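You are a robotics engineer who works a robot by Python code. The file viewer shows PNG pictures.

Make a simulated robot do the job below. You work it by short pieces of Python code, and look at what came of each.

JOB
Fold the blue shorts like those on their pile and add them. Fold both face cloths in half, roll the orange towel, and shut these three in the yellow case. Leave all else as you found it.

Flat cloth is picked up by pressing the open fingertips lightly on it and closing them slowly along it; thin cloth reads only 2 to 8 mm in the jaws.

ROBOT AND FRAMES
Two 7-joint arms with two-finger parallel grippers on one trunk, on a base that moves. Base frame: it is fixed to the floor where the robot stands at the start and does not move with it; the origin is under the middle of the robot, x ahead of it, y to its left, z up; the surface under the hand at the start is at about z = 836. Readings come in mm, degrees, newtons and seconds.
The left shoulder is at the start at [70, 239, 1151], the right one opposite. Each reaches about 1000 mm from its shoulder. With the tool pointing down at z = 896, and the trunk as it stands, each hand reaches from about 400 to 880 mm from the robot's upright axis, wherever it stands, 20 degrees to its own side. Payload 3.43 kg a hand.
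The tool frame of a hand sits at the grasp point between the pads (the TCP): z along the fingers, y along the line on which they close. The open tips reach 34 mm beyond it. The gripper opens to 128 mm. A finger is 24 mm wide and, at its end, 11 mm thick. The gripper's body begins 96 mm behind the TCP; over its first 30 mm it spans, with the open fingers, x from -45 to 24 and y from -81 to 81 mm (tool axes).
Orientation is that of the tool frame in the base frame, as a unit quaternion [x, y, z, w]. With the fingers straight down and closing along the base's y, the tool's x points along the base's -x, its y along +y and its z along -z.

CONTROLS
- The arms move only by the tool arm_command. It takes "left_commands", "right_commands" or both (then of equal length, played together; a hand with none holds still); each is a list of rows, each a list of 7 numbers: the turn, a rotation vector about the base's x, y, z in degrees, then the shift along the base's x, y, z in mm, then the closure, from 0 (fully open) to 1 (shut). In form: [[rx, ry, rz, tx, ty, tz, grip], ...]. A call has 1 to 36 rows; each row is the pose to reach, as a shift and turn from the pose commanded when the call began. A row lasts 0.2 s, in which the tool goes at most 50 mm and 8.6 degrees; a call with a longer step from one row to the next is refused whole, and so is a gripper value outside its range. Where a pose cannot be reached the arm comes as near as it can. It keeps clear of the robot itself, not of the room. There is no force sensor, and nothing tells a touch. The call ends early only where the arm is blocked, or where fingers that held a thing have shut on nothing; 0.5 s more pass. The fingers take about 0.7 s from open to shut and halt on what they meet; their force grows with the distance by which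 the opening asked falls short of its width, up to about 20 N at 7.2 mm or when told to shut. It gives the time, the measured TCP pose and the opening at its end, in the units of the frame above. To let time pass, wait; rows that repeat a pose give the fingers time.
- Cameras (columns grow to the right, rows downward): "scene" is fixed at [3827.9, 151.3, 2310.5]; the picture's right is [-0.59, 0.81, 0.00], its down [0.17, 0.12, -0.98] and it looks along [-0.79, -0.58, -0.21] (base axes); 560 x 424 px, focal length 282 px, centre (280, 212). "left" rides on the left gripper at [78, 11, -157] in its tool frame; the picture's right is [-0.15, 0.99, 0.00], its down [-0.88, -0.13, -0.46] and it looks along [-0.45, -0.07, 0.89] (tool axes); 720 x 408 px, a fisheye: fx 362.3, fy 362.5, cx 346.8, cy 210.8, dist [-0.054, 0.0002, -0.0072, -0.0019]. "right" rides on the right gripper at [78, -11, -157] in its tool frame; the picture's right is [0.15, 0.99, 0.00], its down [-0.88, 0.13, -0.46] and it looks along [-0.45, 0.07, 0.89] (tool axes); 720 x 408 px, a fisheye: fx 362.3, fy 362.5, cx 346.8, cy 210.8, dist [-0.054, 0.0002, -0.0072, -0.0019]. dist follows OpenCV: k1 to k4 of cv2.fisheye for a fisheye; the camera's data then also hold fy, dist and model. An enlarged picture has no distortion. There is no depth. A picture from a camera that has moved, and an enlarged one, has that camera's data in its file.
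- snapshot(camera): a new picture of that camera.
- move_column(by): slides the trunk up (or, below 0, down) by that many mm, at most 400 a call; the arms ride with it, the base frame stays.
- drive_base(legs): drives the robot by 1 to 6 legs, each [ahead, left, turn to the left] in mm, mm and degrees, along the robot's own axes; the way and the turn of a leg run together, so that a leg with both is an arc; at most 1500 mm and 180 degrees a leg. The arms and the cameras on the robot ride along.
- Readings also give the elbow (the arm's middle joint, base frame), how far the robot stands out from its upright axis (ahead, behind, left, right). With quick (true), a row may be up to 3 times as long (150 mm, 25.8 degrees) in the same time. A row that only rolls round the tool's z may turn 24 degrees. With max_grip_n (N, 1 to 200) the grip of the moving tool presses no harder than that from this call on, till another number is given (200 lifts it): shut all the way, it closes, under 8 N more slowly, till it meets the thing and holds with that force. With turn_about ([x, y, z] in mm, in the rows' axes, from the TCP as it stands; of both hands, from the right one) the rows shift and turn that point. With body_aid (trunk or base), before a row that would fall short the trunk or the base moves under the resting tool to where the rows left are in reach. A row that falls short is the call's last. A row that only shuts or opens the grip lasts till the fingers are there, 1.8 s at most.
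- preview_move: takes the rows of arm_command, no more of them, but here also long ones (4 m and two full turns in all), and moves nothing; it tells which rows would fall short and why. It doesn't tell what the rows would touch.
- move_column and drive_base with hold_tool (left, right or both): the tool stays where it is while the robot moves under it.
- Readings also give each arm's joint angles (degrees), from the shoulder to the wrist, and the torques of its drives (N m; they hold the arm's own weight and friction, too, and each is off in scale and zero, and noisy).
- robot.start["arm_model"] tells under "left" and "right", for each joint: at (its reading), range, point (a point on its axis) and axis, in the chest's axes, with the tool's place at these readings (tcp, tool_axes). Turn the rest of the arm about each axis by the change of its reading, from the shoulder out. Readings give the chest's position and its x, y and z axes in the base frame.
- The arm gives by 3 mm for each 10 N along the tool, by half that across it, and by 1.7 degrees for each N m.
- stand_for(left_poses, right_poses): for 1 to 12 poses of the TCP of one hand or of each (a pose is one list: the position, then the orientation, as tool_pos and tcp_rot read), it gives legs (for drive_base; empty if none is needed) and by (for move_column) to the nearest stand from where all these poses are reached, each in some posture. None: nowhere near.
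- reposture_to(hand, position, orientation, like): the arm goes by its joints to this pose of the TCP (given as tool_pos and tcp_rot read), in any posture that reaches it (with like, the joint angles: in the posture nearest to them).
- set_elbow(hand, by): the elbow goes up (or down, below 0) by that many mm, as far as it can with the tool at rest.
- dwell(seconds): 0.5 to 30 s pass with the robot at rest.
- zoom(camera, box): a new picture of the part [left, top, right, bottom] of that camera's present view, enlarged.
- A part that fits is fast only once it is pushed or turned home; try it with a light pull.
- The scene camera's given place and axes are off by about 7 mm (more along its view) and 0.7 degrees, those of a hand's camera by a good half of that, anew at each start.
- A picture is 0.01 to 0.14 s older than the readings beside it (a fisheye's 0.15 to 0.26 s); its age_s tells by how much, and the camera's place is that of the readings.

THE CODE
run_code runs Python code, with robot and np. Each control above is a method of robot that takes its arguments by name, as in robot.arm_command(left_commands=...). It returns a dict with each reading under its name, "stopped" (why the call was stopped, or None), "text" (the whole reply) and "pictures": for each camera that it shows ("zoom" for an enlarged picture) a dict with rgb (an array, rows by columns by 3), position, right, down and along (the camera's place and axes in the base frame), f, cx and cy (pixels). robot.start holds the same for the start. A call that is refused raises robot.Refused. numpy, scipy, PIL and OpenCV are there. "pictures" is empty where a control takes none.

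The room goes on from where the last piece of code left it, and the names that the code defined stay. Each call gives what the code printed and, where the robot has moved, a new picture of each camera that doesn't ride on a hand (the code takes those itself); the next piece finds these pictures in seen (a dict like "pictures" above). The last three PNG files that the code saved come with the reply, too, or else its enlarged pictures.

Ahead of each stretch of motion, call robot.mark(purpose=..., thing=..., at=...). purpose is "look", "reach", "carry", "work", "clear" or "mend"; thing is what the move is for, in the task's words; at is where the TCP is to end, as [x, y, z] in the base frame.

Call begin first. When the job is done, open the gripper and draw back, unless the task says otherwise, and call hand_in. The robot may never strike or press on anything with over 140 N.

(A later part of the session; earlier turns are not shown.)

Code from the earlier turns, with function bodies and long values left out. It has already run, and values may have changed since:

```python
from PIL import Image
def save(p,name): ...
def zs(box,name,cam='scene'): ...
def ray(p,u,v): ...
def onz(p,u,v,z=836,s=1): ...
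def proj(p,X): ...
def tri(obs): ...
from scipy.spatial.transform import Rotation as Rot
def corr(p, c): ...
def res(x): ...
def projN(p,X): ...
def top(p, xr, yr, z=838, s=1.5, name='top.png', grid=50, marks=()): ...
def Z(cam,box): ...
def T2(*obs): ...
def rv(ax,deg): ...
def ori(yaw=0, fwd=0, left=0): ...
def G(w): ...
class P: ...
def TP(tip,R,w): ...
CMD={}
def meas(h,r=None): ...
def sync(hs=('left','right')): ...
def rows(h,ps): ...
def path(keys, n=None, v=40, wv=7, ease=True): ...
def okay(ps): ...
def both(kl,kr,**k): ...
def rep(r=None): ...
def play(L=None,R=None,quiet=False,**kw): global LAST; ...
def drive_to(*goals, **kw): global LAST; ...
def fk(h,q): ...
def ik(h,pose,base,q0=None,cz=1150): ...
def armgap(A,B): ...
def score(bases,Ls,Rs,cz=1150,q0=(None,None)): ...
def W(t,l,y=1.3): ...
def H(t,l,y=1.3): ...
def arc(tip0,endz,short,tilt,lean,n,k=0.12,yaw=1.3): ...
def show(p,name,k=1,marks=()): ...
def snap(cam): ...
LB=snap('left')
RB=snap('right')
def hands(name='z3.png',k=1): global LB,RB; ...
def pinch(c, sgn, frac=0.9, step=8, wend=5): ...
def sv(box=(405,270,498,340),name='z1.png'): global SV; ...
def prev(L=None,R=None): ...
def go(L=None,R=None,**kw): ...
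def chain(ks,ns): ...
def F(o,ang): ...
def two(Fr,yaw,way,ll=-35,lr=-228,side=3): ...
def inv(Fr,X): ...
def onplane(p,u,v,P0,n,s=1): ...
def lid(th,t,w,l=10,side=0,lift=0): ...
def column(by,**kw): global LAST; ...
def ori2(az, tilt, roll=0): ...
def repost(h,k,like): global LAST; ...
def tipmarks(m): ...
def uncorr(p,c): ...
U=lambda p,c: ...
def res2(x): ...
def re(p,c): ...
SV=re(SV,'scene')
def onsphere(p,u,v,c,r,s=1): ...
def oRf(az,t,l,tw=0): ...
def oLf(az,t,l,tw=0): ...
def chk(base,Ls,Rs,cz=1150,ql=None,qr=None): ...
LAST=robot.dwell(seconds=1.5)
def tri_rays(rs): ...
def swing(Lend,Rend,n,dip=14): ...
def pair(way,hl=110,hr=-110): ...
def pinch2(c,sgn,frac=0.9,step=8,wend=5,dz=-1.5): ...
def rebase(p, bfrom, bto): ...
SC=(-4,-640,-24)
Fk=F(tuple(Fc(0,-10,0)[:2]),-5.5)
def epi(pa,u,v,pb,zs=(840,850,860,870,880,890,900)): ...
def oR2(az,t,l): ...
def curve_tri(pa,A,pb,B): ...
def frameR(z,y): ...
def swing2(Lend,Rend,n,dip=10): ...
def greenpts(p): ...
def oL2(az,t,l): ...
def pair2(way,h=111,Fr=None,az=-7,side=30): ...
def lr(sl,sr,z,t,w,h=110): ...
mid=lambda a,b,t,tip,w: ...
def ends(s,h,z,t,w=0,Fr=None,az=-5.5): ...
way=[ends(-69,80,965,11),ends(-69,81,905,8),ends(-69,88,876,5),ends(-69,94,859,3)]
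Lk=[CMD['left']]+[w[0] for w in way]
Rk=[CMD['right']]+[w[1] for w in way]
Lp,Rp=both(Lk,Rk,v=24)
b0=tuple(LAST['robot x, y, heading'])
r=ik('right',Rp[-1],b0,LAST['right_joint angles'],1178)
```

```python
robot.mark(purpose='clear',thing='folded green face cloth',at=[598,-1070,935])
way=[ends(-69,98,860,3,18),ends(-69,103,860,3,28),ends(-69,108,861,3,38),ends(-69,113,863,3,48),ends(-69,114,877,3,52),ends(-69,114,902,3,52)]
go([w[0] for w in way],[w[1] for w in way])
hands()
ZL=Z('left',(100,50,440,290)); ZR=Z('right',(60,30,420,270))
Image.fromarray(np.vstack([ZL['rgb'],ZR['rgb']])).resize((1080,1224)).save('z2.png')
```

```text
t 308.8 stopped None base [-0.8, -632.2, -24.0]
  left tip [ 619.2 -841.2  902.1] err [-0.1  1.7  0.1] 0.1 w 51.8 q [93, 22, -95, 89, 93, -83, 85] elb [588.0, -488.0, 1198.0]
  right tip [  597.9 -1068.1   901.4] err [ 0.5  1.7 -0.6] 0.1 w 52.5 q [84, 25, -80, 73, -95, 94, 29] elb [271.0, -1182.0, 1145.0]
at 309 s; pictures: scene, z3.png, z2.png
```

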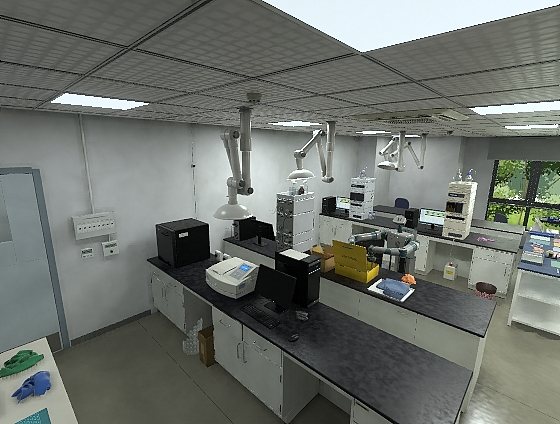

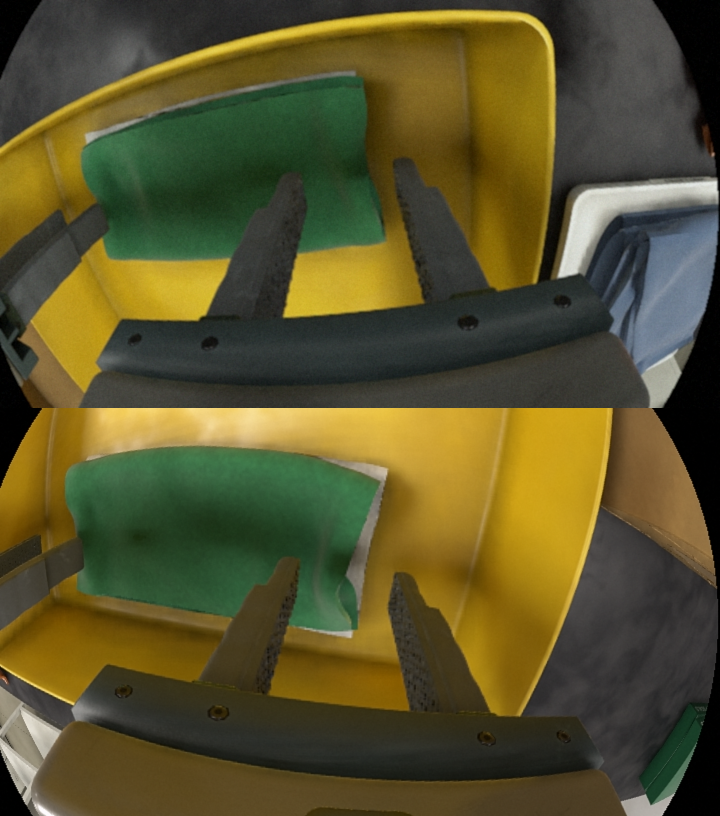

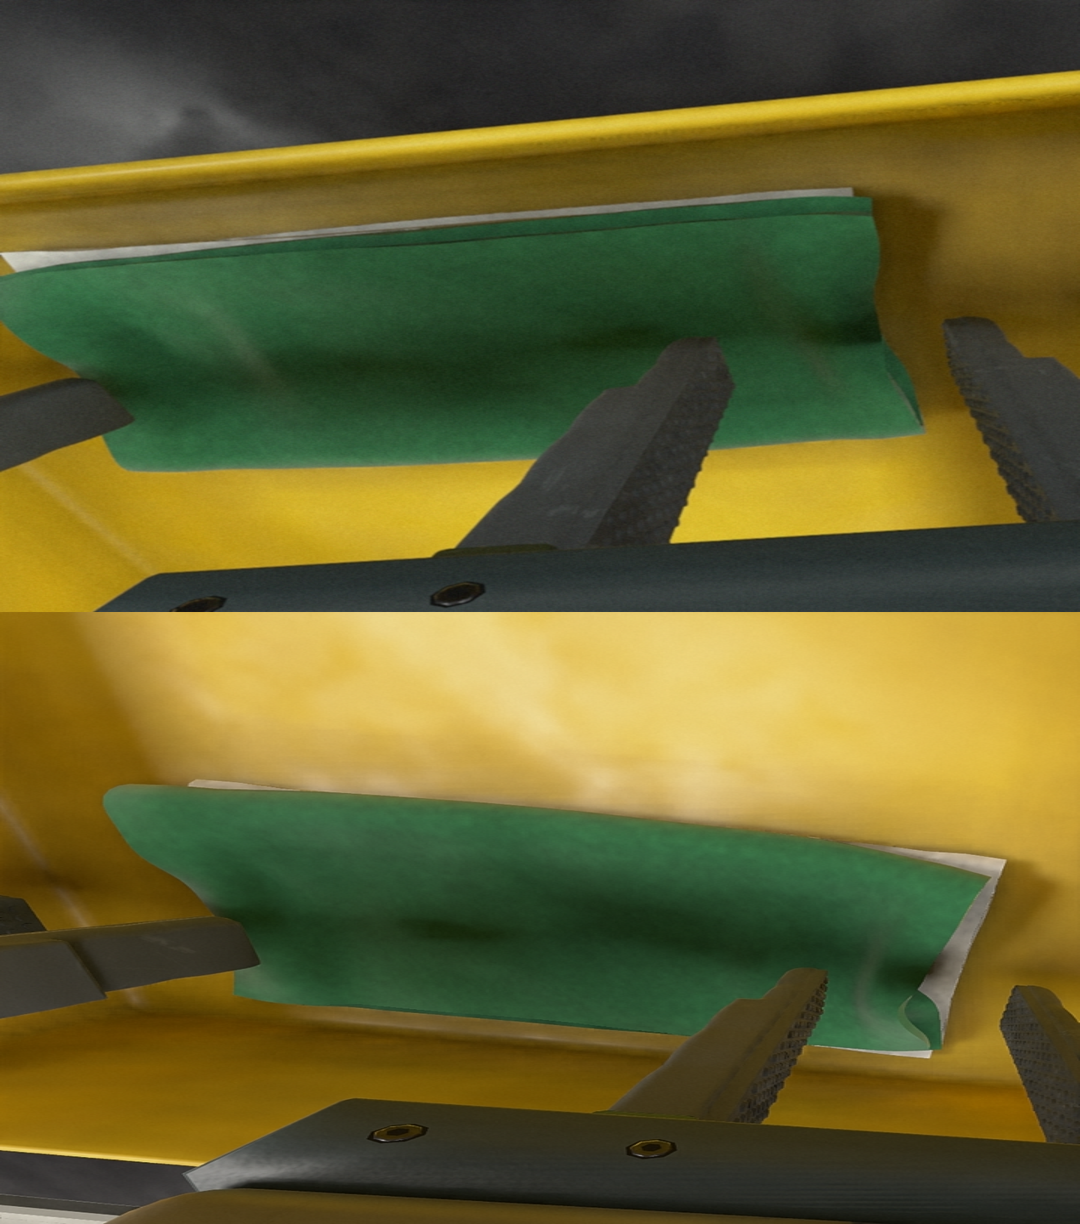

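```python
ZL=Z('left',(290,60,430,260)); ZR=Z('right',(280,40,420,240))
print(ZL['rgb'].shape)
Image.fromarray(np.hstack([ZL['rgb'],ZR['rgb']])).save('z2.png')
ZL2=Z('left',(60,110,180,270)); ZR2=Z('right',(50,40,170,200))
Image.fromarray(np.hstack([ZL2['rgb'],ZR2['rgb']])).save('z1.png')
```

```text
(720, 720, 3)
at 309 s; pictures: z2.png, z1.png
```

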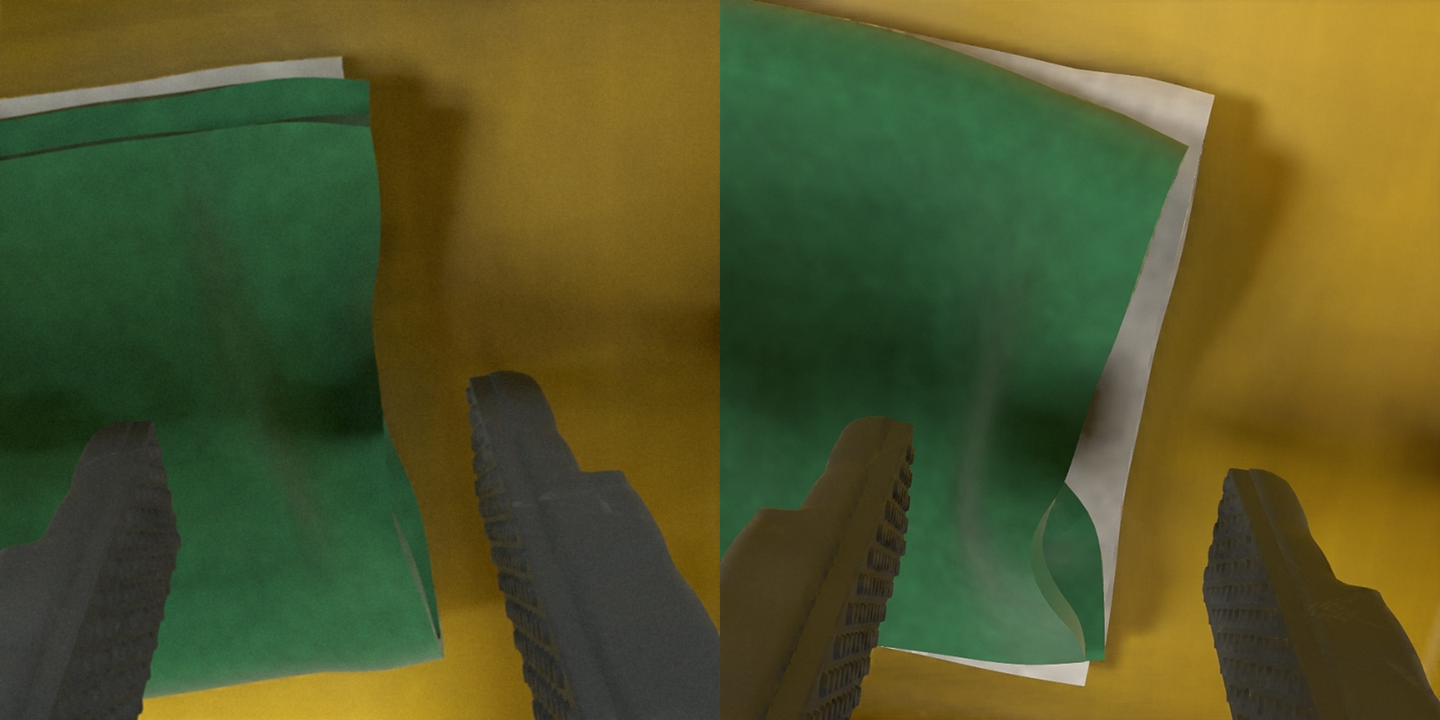

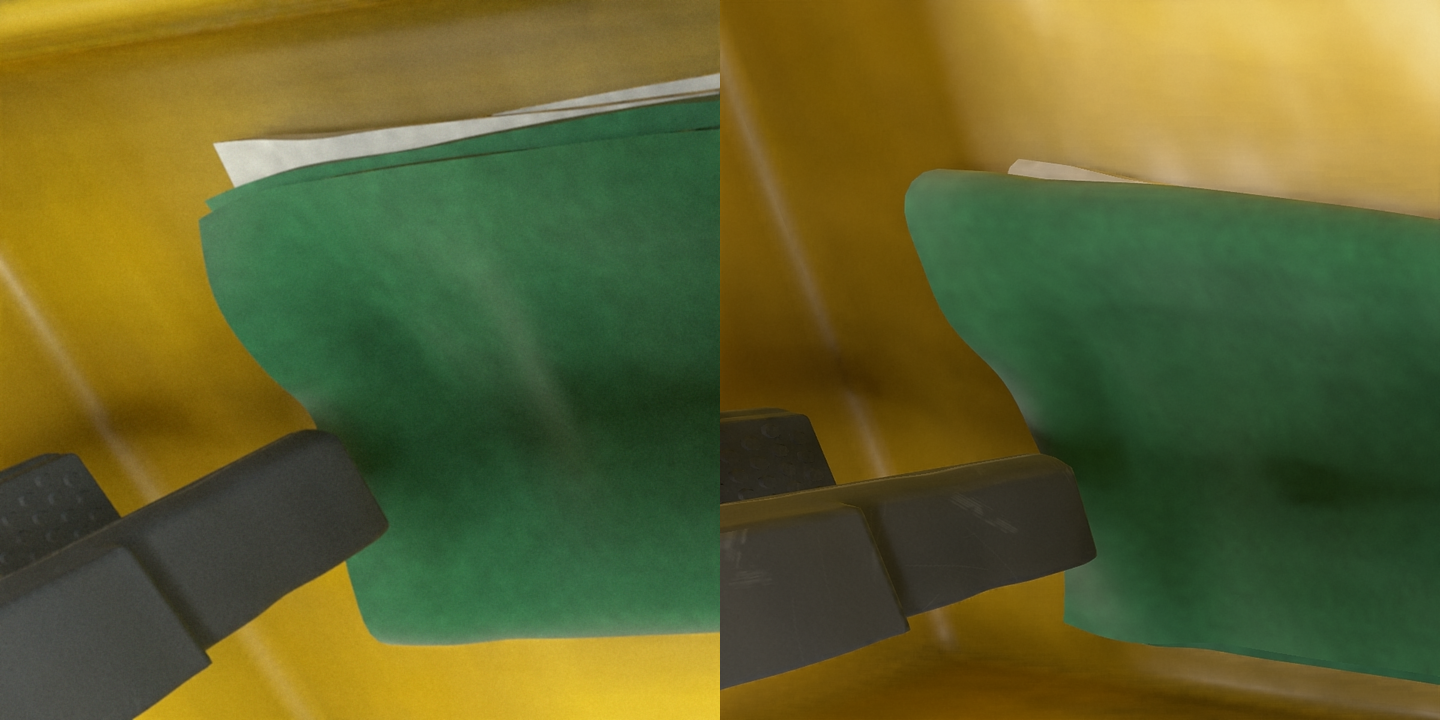

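```python
SA=(42,-300,-8)
b0=tuple(LAST['robot x, y, heading'])
La=TP((560,-260,1030),ori2(-100,12,180),46); Ra=TP((600,-530,1050),ori2(80,22,180),46)
L0=rebase(La,SA,b0); R0=rebase(Ra,SA,b0); print(L0.tip(),R0.tip())
e=ends(-69,114,990,4,50)
Lk=[CMD['left'],e[0],L0]; Rk=[CMD['right'],e[1],R0]
Lp,Rp=both(Lk,Rk,v=34)
for a,b in zip(Lp,Rp): print(a.tip().round(),b.tip().round())
print(prev(Lp,Rp)); chk(b0,[L0],[R0],cz=1178)
```

```text
[ 508.16 -736.53 1030.  ] [  472.19 -1007.1   1050.  ]
[ 619. -843.  929.] [  597. -1070.   927.]
[ 619. -843.  962.] [  597. -1070.   958.]
[ 619. -843.  989.] [  597. -1070.   987.]
[ 612. -836. 1004.] [  591. -1065.  1008.]
[ 590. -816. 1017.] [  567. -1052.  1027.]
[ 561. -788. 1025.] [  533. -1036.  1041.]
[ 532. -759. 1029.] [  499. -1020.  1048.]
[ 508. -737. 1030.] [  472. -1007.  1050.]
True
L 0 [101, 40, -85, 118, 106, -85, 77] R 0 [89, 44, -69, 105, -76, 90, 66] gap 394
at 309 s; pictures: scene
```

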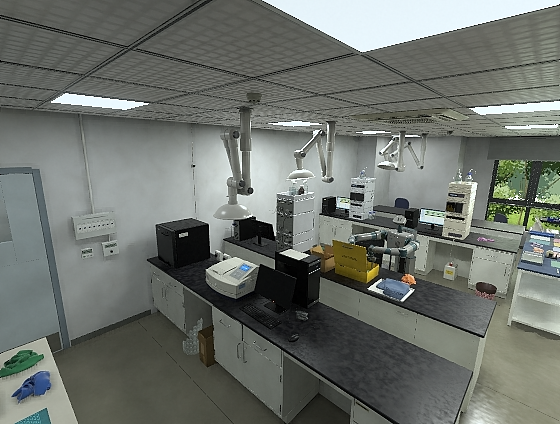

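```python
robot.mark(purpose='reach',thing='orange towel',at=[560,-255,1063])
go(Lp,Rp)
LBc=snap('left')
drive_to((15,-466,-16),SA)
hands()
top(LB,(320,720),(-560,-260),z=850,s=2.4,name='top.png')
top(RB,(320,720),(-560,-260),z=850,s=2.4,name='top2.png')
```

```text
t 311.5 stopped None base [-0.8, -632.2, -24.0]
  left tip [ 508.3 -735.  1030.7] err [0.2 1.5 0.7] 0.2 w 44.8 q [101, 40, -85, 118, 106, -85, 78] elb [575.0, -351.0, 1249.0]
  right tip [  471.4 -1006.2  1050.7] err [-0.8  1.   0.8] 0.2 w 46.4 q [87, 43, -66, 106, -77, 92, 67] elb [160.0, -1264.0, 1175.0]
legs [[-42.0, 161.7, 8.0], [-8.1, 168.1, 8.0]]
t 314.5 stopped None base [43.6, -300.4, -7.9]
  left tip [ 560.4 -258.3 1030.1] err [0. 0. 0.] 0.0 w 44.8 q [101, 40, -85, 118, 106, -85, 77] elb [518.0, 129.0, 1248.0]
  right tip [ 599.7 -529.2 1050.7] err [0. 0. 0.] 0.0 w 46.4 q [87, 43, -66, 106, -77, 92, 67] elb [371.0, -863.0, 1175.0]
at 314 s; pictures: scene, z3.png, top.png, top2.png
```

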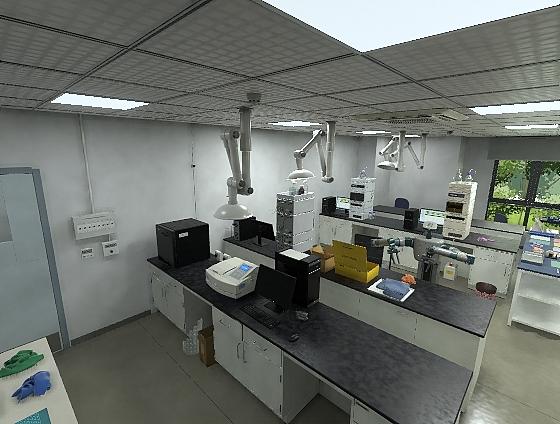

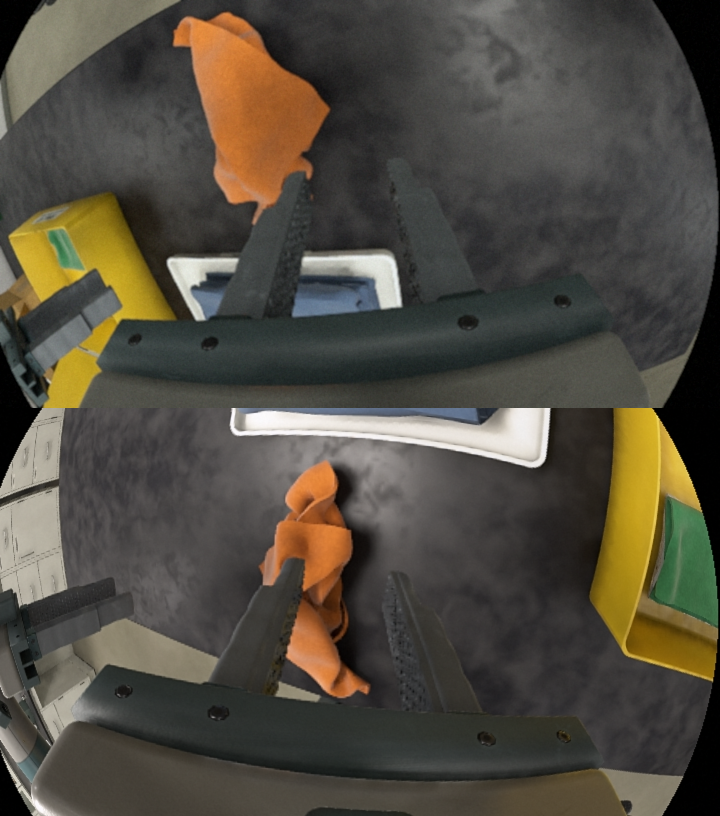

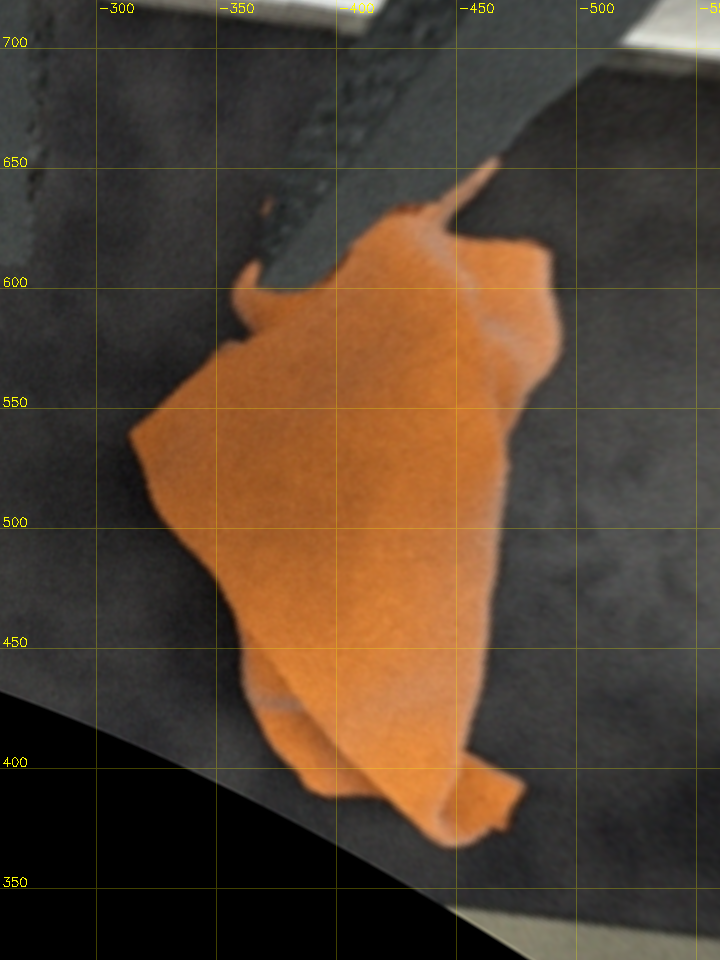

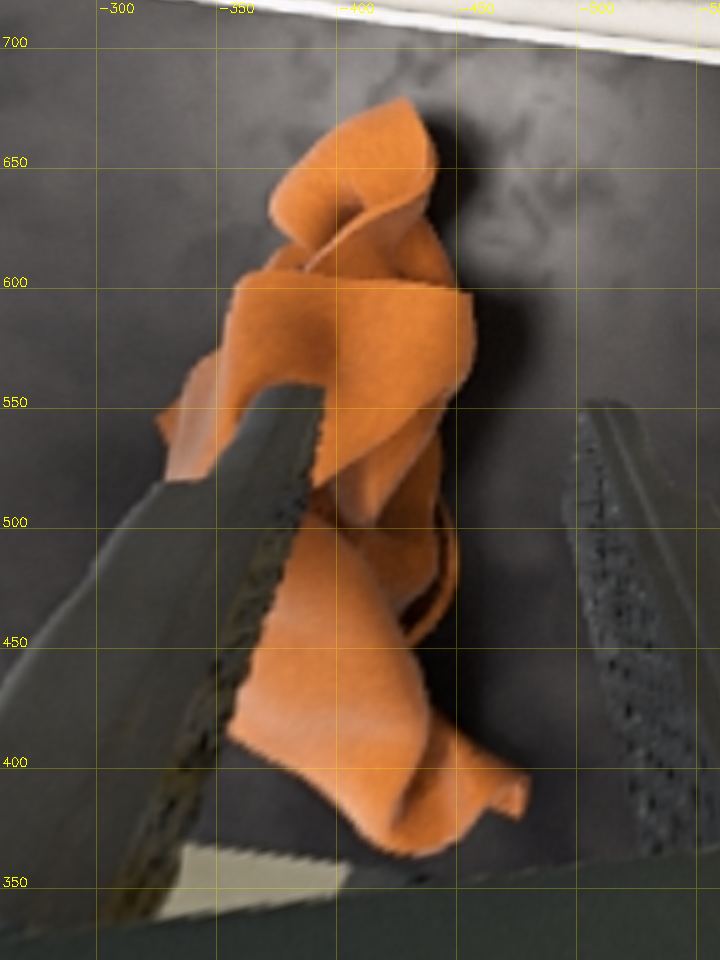

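```python
ZL=Z('left',(150,0,380,230)); ZR=Z('right',(200,45,450,295))
Image.fromarray(np.hstack([ZL['rgb'],ZR['rgb']])).save('z2.png')
sv((392,268,424,292))
```

```text
at 314 s; pictures: z2.png, z1.png
```

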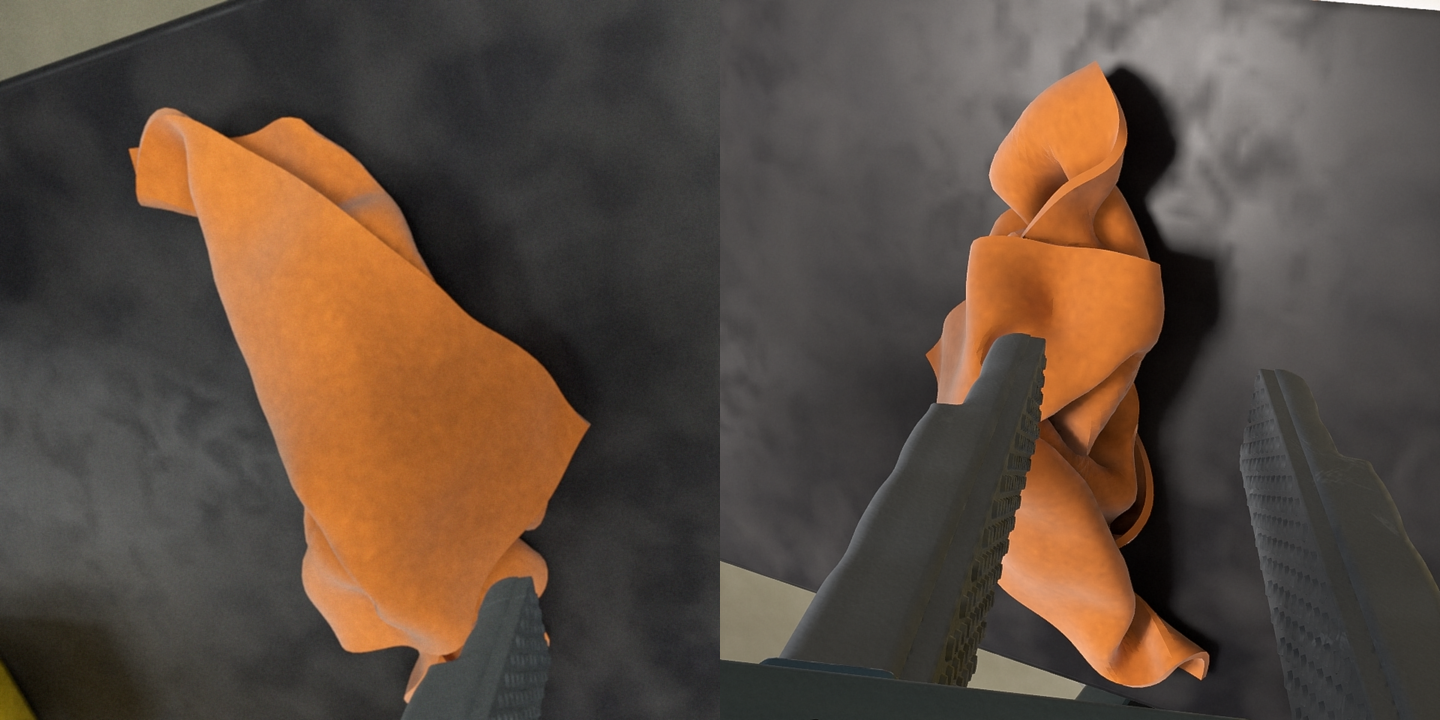

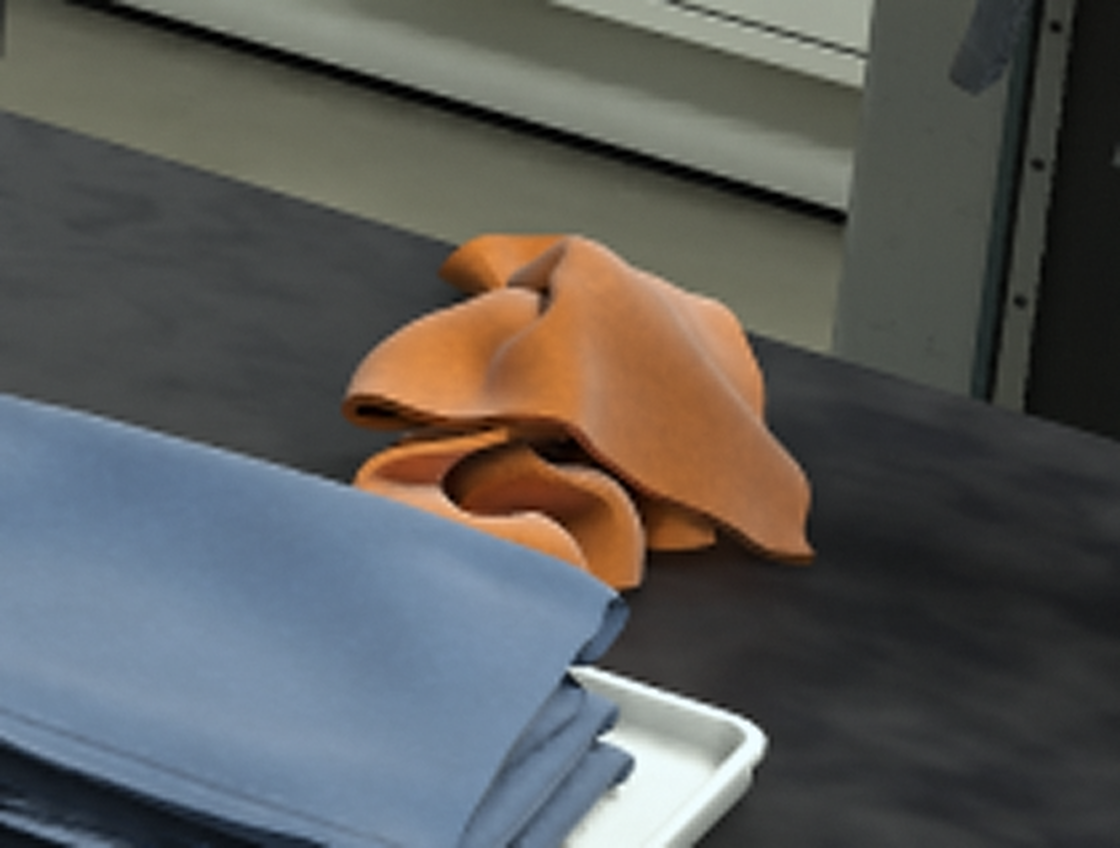

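```python
ZL2=Z('left',(160,0,240,80)); ZR2=Z('right',(305,230,385,310))
Image.fromarray(np.hstack([ZL2['rgb'],ZR2['rgb']])).save('z2.png')
print('corner1',tri([(ZL,590,425),(ZR,205,355)]),tri([(ZL,590,425),(SV,815/2,555/2)]))
print('corner2?',tri([(ZL,130,150),(ZR,484,679)]))
```

```text
corner1 (array([ 541.2, -316.4,  837.9]), [0.2, 0.2]) (array([ 540.8, -316.2,  840. ]), [0.4, 0.4])
corner2? (array([ 373. , -475.4,  841.6]), [0.5, 0.5])
at 314 s; pictures: z2.png
```

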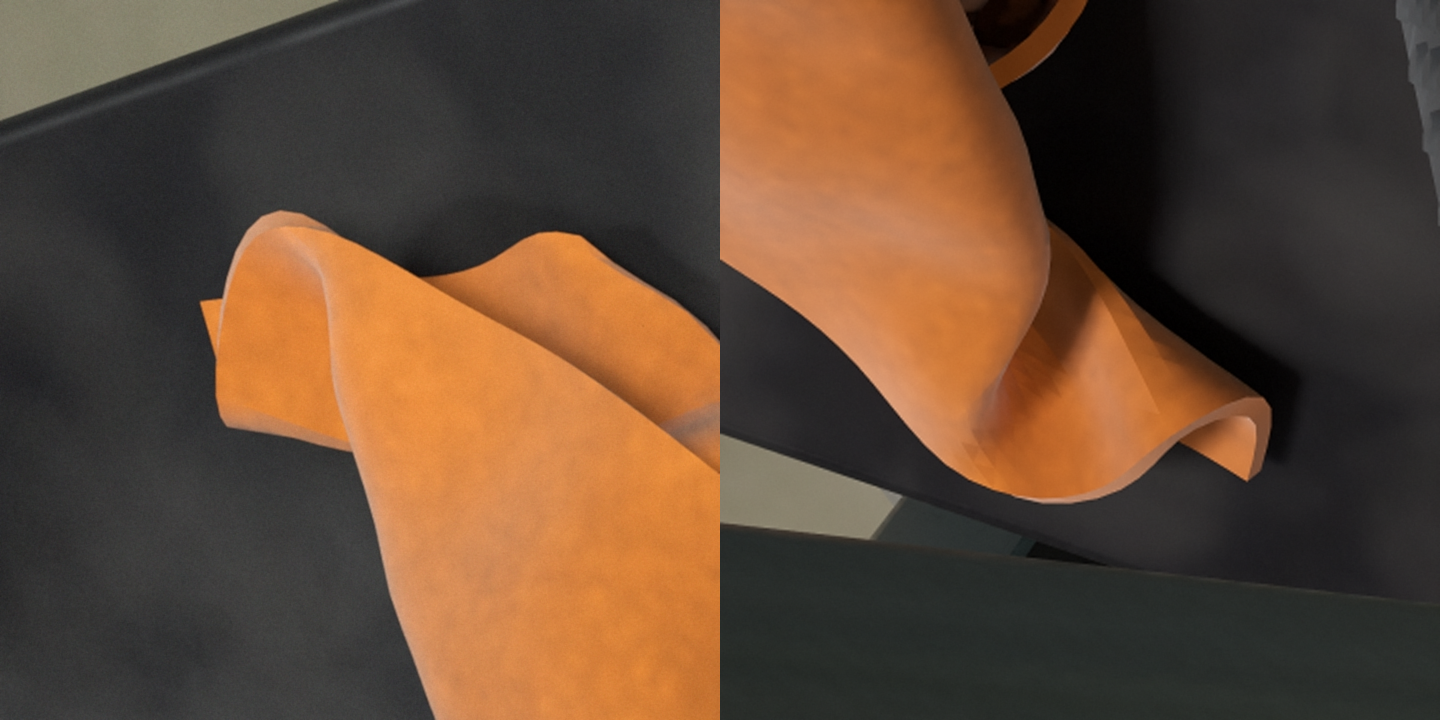

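```python
print(robot.start['arm_model']['left']['range']); print(robot.start['arm_model']['right']['range'])
def spin(h,az,lam,phi,toe=0):
    # fingers point inward, lam deg below horizontal, toe deg forward; phi = winding (top toward robot); phi=0: left camera up, right camera down
    sg=1 if h=='left' else -1
    z=np.array([np.sin(np.radians(toe))*np.cos(np.radians(lam)),-sg*np.cos(np.radians(toe))*np.cos(np.radians(lam)),-np.sin(np.radians(lam))])
    x=np.array([0,0,sg*1.0]); x-=z*(x@z); x/=np.linalg.norm(x)
    R=Rot.from_matrix(np.stack([x,np.cross(z,x),z],1))*Rot.from_euler('z',sg*phi,degrees=True)
    return Rot.from_euler('z',az,degrees=True)*R
SD=(72,-10,-7); Fd=F(SD[:2],-7)
def sp(s,z,lam,phi,h=122,w=0,toe=0,Fr=None,az=-7):
    Fr=Fr or Fd
    return TP(Fr(s,h,z),spin('left',az,lam,phi,toe),w),TP(Fr(s,-h,z),spin('right',az,lam,phi,toe),w)
def chk2(base,way,ql,qr):
    for (a,b),cz in way:
        rl=ik('left',a,base,ql,cz); rr=ik('right',b,base,qr,cz); ql,qr=rl[0],rr[0]
        print(cz,'L',round(rl[1]),np.round(ql).astype(int).tolist(),np.round(rl[2][3]).tolist(),'R',round(rr[1]),np.round(qr).astype(int).tolist(),np.round(rr[2][3]).tolist())
way=[(sp(450,1340,30,0),1400),(sp(400,1330,15,0),1400),(sp(550,1180,10,0),1300),(sp(700,1020,5,0),1200)]+[(sp(720,970,5,p),1180) for p in (40,80,120,160,200,240,260)]+[(sp(700,865,35,260),1180)]
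chk2(SD,way,[86,76,-59,120,117,-85,120],[100,40,-90,110,-90,60,140])
```

```text
[[-66.0, 170.0], [-23.0, 147.0], [-147.0, 147.0], [2.0, 144.0], [-164.0, 164.0], [-115.0, 115.0], [-172.0, 172.0]]
[[-66.0, 170.0], [-23.0, 147.0], [-147.0, 147.0], [2.0, 144.0], [-164.0, 164.0], [-115.0, 115.0], [-172.0, 172.0]]
1400 L 0 [78, 67, -62, 128, 128, -54, 145] [413.0, 575.0, 1376.0] R 0 [92, 69, -79, 128, -47, 49, 140] [252.0, -665.0, 1413.0]
1400 L 0 [62, 76, -58, 136, 143, -39, 123] [345.0, 610.0, 1356.0] R 0 [78, 78, -76, 136, -31, 36, 117] [187.0, -681.0, 1382.0]
1300 L 0 [58, 60, -58, 109, 146, -50, 109] [428.0, 546.0, 1189.0] R 0 [69, 62, -73, 109, -25, 46, 101] [286.0, -645.0, 1227.0]
1200 L 0 [59, 41, -58, 71, 148, -67, 95] [509.0, 437.0, 1042.0] R 0 [66, 43, -71, 71, -21, 64, 89] [392.0, -562.0, 1074.0]
1180 L 0 [56, 35, -51, 63, 142, -73, 54] [516.0, 404.0, 996.0] R 0 [61, 38, -63, 63, -28, 70, 49] [405.0, -533.0, 1023.0]
1180 L 0 [54, 33, -44, 63, 136, -75, 17] [512.0, 394.0, 981.0] R 0 [58, 36, -55, 63, -35, 72, 12] [403.0, -525.0, 1005.0]
1180 L 0 [51, 31, -37, 63, 130, -78, -21] [510.0, 382.0, 968.0] R 0 [55, 34, -48, 63, -41, 74, -25] [402.0, -515.0, 989.0]
1180 L 0 [50, 29, -31, 63, 125, -81, -58] [508.0, 371.0, 956.0] R 0 [53, 32, -41, 63, -47, 76, -62] [402.0, -504.0, 975.0]
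1180 L 0 [49, 27, -26, 63, 121, -83, -97] [506.0, 359.0, 946.0] R 0 [51, 30, -34, 63, -52, 79, -100] [402.0, -492.0, 962.0]
1180 L 0 [48, 25, -21, 63, 117, -85, -135] [505.0, 347.0, 939.0] R 0 [49, 28, -29, 63, -57, 82, -138] [403.0, -480.0, 951.0]
1180 L 0 [47, 24, -19, 63, 115, -87, -155] [505.0, 342.0, 935.0] R 0 [49, 27, -26, 63, -59, 83, -157] [404.0, -474.0, 947.0]
1180 L 0 [48, 28, -31, 73, 95, -85, -146] [502.0, 367.0, 946.0] R 0 [51, 31, -39, 74, -80, 80, -146] [398.0, -498.0, 963.0]
at 314 s; pictures: none, as the robot has not moved
```

```python
print('hook',tri([(ZL2,222,420),(ZR2,538,400)]),'corner2',tri([(ZL2,201,301),(ZR2,528,480)]))
print('long edge under',onz(ZR2,462,442,841))
print('ridge on',[onz(ZR2,u,v,848) for u,v in [(440,340),(380,280),(330,225)]], [onz(ZL2,u,v,848) for u,v in [(280,436),(345,450)]])
print('short edge'); curve_tri(ZR2,[(480,420),(430,468),(380,495),(330,500),(280,490),(220,452),(150,370),(80,305)],ZL2,[(218,400),(220,330),(230,270),(255,225),(285,211),(340,237),(420,275),(520,335),(620,395),(719,470)]);
print('c1 long',[tri([(ZL,u,v),(SV,a/2,b/2)]) for (u,v),(a,b) in [((552,495),(735,535)),((510,548),(650,492))]])
print([onz(ZL,u,v,842) for u,v in [(570,460),(552,495),(540,528),(525,531)]])
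print([onz(ZL,u,v,z) for u,v,z in [(568,400,843),(545,368,852),(480,322,862)]])
ZL3=Z('left',(275,70,355,190)); show(ZL3,'z1.png')
```

```text
hook (array([ 393.7, -478. ,  848.2]), [1.3, 1.3]) corner2 (array([ 372.9, -474.4,  842.8]), [0.7, 0.7])
long edge under [ 377.7 -460.9  841. ]
ridge on [array([ 403.7, -459.3,  848. ]), array([ 413.8, -448.1,  848. ]), array([ 423.3, -438.7,  848. ])] [array([ 399. , -468.2,  848. ]), array([ 405.8, -455.7,  848. ])]
short edge
(480, 420) (array([ 366. , -455.9,  816.7]), [0.1, 0.1])
(430, 468) (array([ 385.4, -462. ,  860.9]), [0.0, 0.0])
(380, 495) (array([ 379.4, -453.4,  863.5]), [0.0, 0.0])
(330, 500) (array([ 383.3, -447.6,  872.7]), [0.0, 0.0])
(280, 490) (array([ 393. , -443.8,  885.4]), [0.0, 0.0])
(220, 452) (array([ 382.3, -422.8,  864.7]), [0.1, 0.1])
(150, 370) (array([ 395.7, -408.8,  863.1]), [0.0, 0.0])
(80, 305) (array([ 408. , -396.4,  864.9]), [0.1, 0.1])
c1 long [(array([ 564.5, -340. ,  850.7]), [0.8, 0.8]), (array([ 580.4, -364.9,  864.8]), [0.6, 0.6])]
[array([ 553. , -329.8,  842. ]), array([ 566.4, -344.3,  842. ]), array([ 580.3, -356.2,  842. ]), array([ 579.8, -364.3,  842. ])]
[array([ 527.2, -320.9,  843. ]), array([ 510.8, -323.1,  852. ]), array([ 485.2, -340. ,  862. ])]
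at 314 s; pictures: z1.png
```

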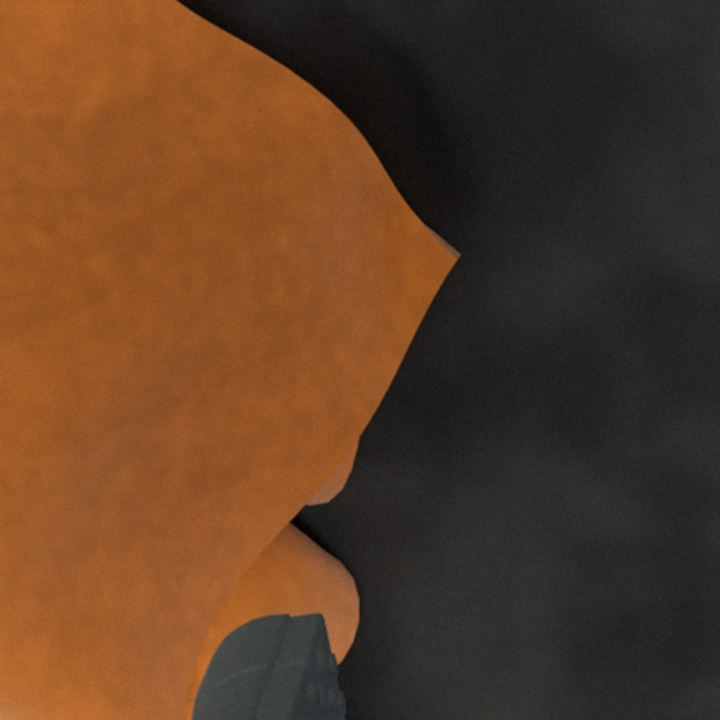

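```python
e1=np.array([np.cos(np.radians(-46)),np.sin(np.radians(-46)),0]); n1=np.array([np.cos(np.radians(-136)),np.sin(np.radians(-136)),0])
K1=np.array([541,-316.3,0]); oT1=ori2(-136,10,180)
g1=K1+12*e1+16*n1
e2=np.array([np.cos(np.radians(58)),np.sin(np.radians(58)),0]); n2=np.array([np.cos(np.radians(148)),np.sin(np.radians(148)),0])
K2=np.array([395,-479,0]); oT2=ori2(148,28,180)
g2=K2+13*e2+10*n2
hl=TP(g1+[0,0,895]-4*n1,oT1,44); hr=TP(g2+[0,0,925]-55*n2-20*e2,oT2,36)
print(hl,hr, oT2.apply([1,0,0]))
b0=tuple(LAST['robot x, y, heading'])
chk(b0,[hl,TP(g1+[0,0,841],oT1,44),TP(g1+20*n1+[0,0,850],ori2(-130,42,180),0)],[hr,hr,TP(g2+[0,0,850],oT2,36)],cz=1178)
Lp,Rp=both([CMD['left'],hl],[CMD['right'],hr],v=30)
print(prev(Lp,Rp))
```

```text
P([ 545.  -329.2  928.5],tip=[ 540.7 -333.3  895. ],z=[-0.12 -0.12 -0.98],y=[ 0.71  0.68 -0.17],w=44) P([ 443.  -517.2  955. ],tip=[ 429.5 -508.8  925. ],z=[-0.4   0.25 -0.88],y=[ 0.75 -0.47 -0.47],w=36) [ 0.53  0.85 -0.  ]
L 0 [89, 27, -92, 113, 95, -81, 47] R 0 [71, 42, -68, 119, -70, 100, 13] gap 260
L 0 [85, 27, -95, 113, 90, -78, 47] R 0 [71, 42, -68, 119, -70, 100, 13] gap 263
L 0 [70, 36, -82, 105, 110, -67, 27] R 0 [63, 39, -72, 124, -80, 94, 17] gap 310
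True
at 314 s; pictures: scene
```

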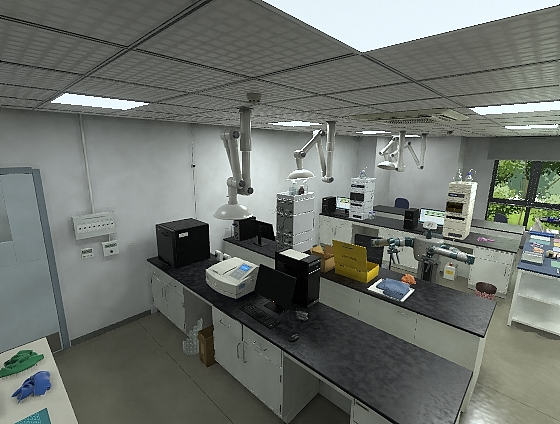

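```python
robot.mark(purpose='reach',thing='orange towel',at=[545,-329,928])
go(Lp,Rp)
hands()
ZL=Z('left',(250,60,450,260)); ZR=Z('right',(200,80,400,280))
Image.fromarray(np.hstack([ZL['rgb'],ZR['rgb']])).save('z2.png')
```

```text
t 318.0 stopped None base [43.5, -300.4, -7.9]
  left tip [ 540.4 -334.6  895.1] err [-0.3 -1.3  0.1] 0.3 w 44.8 q [89, 27, -91, 113, 95, -82, 48] elb [561.0, 37.0, 1170.0]
  right tip [ 429.6 -509.5  925.1] err [ 0.2 -0.8  0.1] 0.2 w 37.4 q [71, 42, -67, 118, -70, 101, 13] elb [363.0, -855.0, 1081.0]
at 318 s; pictures: scene, z3.png, z2.png
```

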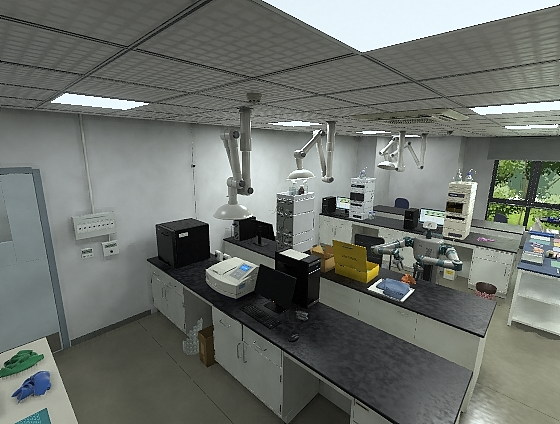

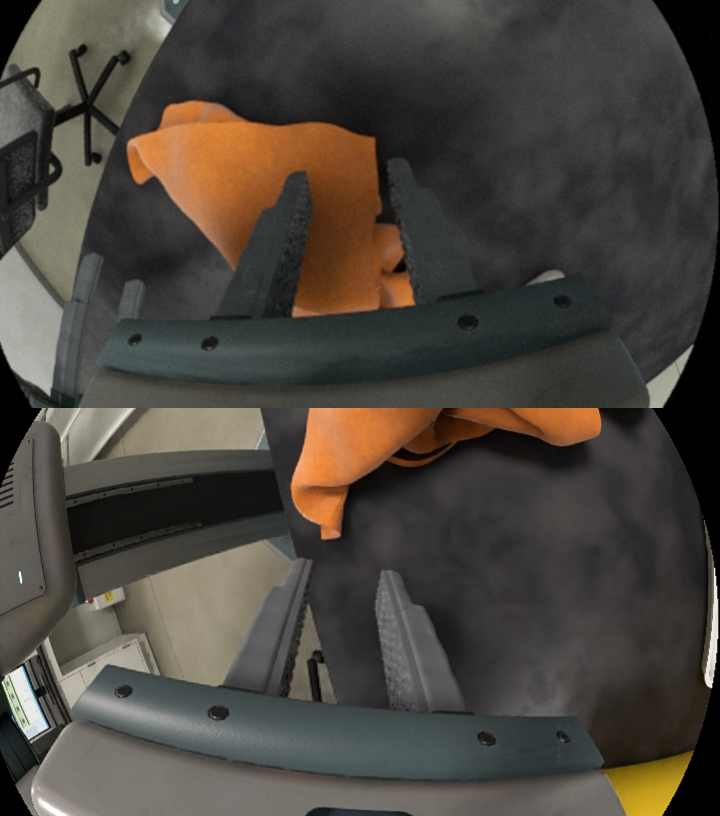

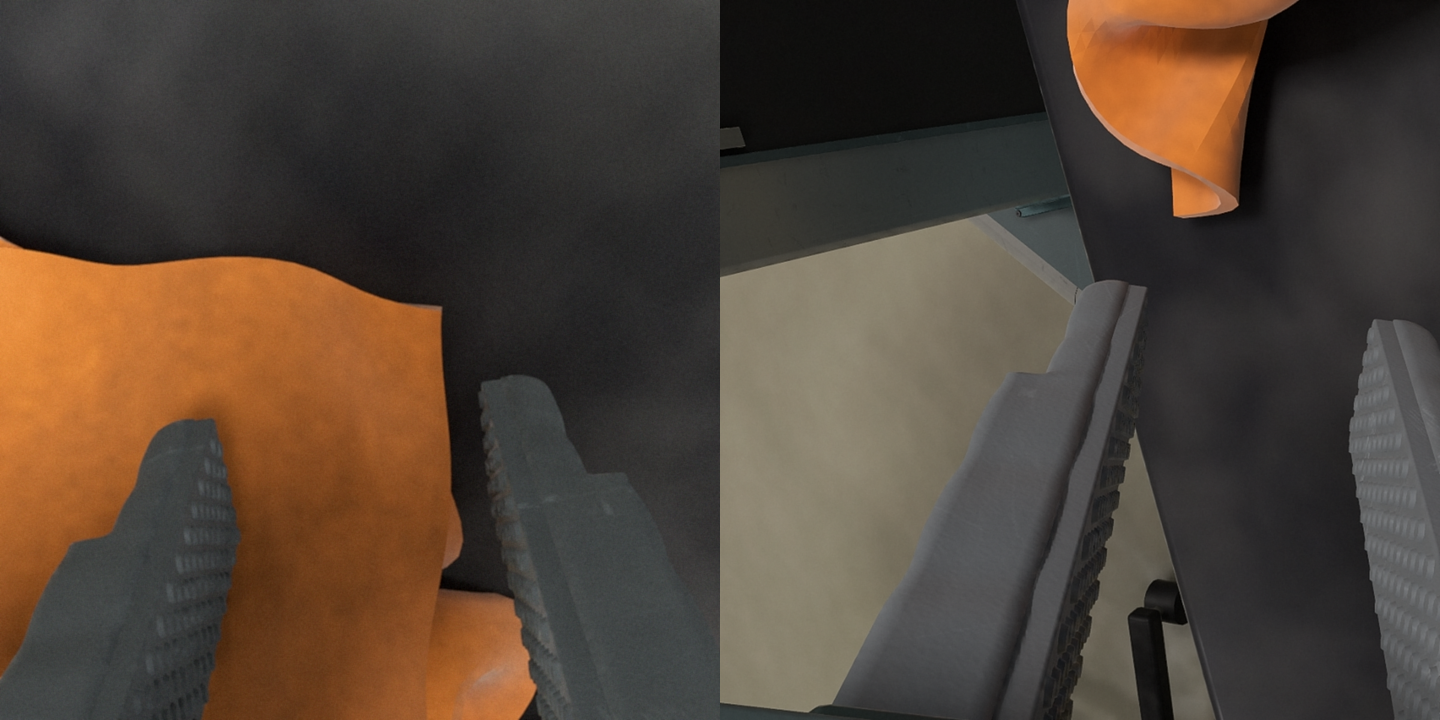

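```python
k=onz(ZL,441,308,840); print(k,onz(ZL,450,480,850))
K1=np.array([k[0],k[1],0]); g1=K1+11*e1+15*n1
g=TP(g1+[0,0,839.5],oT1,44)
Lp=path([CMD['left'],g],v=16); Lp.append(g)
Lp+=pinch2(g,-1,step=7,wend=4,dz=0.5)
for p in Lp: print(p.tip().round(1),p.w)
go(Lp,None)
ZL=Z('left',(250,60,450,260)); ZR=Z('right',(250,30,400,180))
Image.fromarray(np.hstack([ZL['rgb'],ZR['rgb']])).save('z2.png'); sv((392,262,432,292))
```

```text
[ 540.1 -319.6  840. ] [ 564.3 -345.6  850. ]
[ 539.9 -334.2  883.7] 44.0
[ 538.8 -335.6  867.2] 44.0
[ 537.7 -337.   850.8] 44.0
[ 537.  -337.9  839.5] 44.0
[ 537.  -337.9  839.5] 44.0
[ 534.7 -340.1  839.6] 37.0
[ 532.4 -342.3  839.7] 30.0
[ 530.2 -344.5  839.8] 23.0
[ 527.9 -346.7  839.8] 16.0
[ 524.  -350.4  839.9] 0.0
[ 524.  -350.4  840. ] 0.0
t 320.6 stopped None base [43.5, -300.5, -7.9]
  left tip [ 524.1 -351.2  840.5] err [ 0.  -1.   0.5] 0.4 w 6.7 q [84, 25, -94, 114, 88, -79, 51] elb [563.0, 18.0, 1134.0]
  right tip [ 429.8 -509.3  924.5] err [ 0.4 -0.6 -0.5] 0.2 w 37.4 q [71, 42, -67, 118, -70, 101, 13] elb [364.0, -855.0, 1080.0]
at 321 s; pictures: scene, z2.png, z1.png
```

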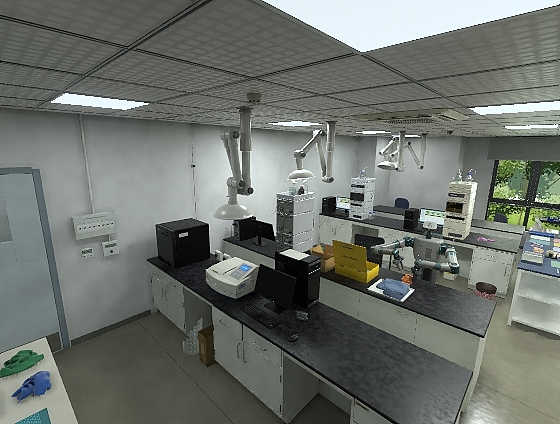

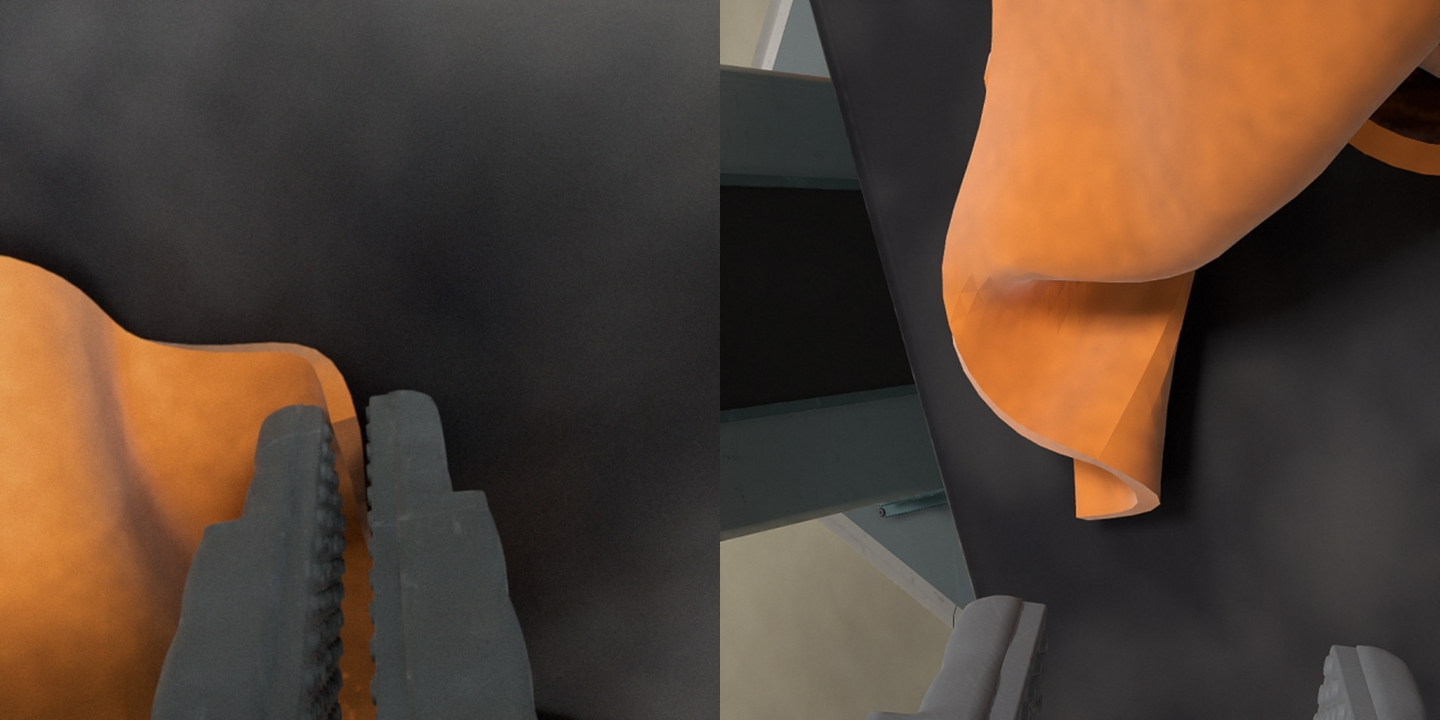

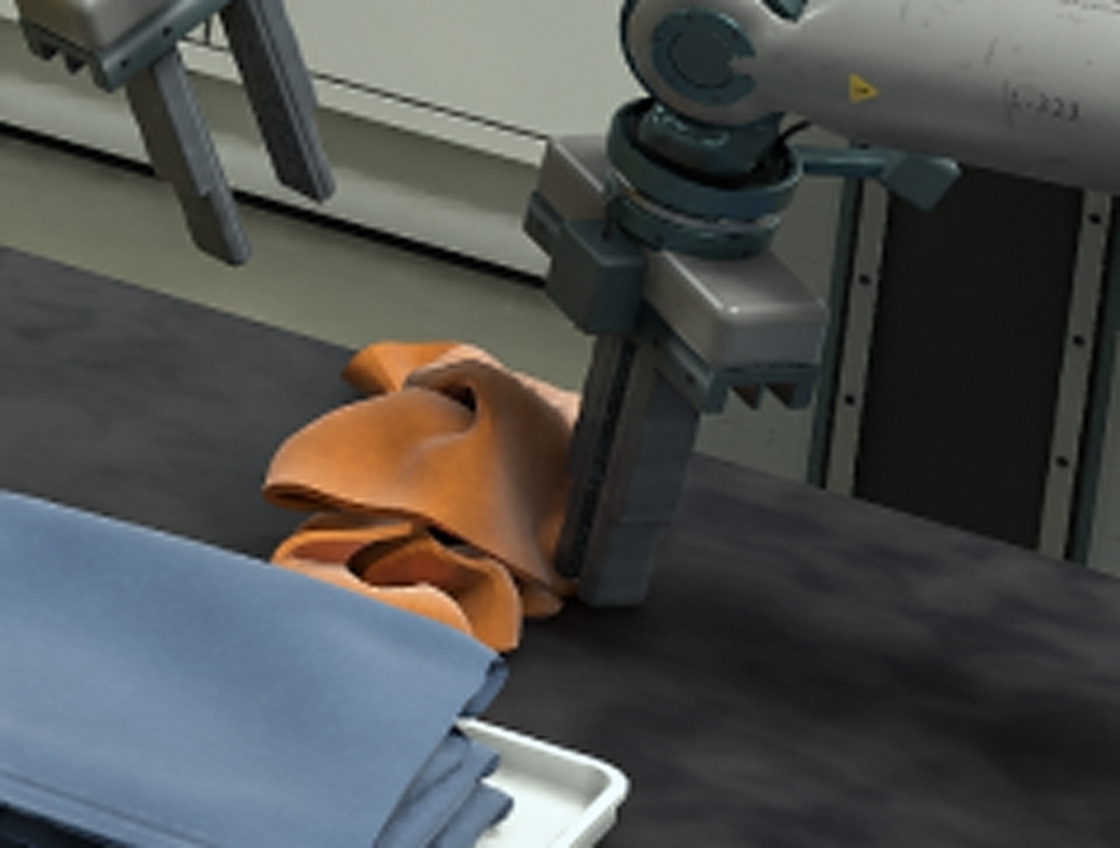

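```python
ZL=Z('left',(300,140,400,280)); show(ZL,'z1.png'); print(ZL['f'])
m=meas('left')
for u,v in [(345,420),(333,422),(357,417)]: pass
```

```text
1821.0
at 321 s; pictures: z1.png
```

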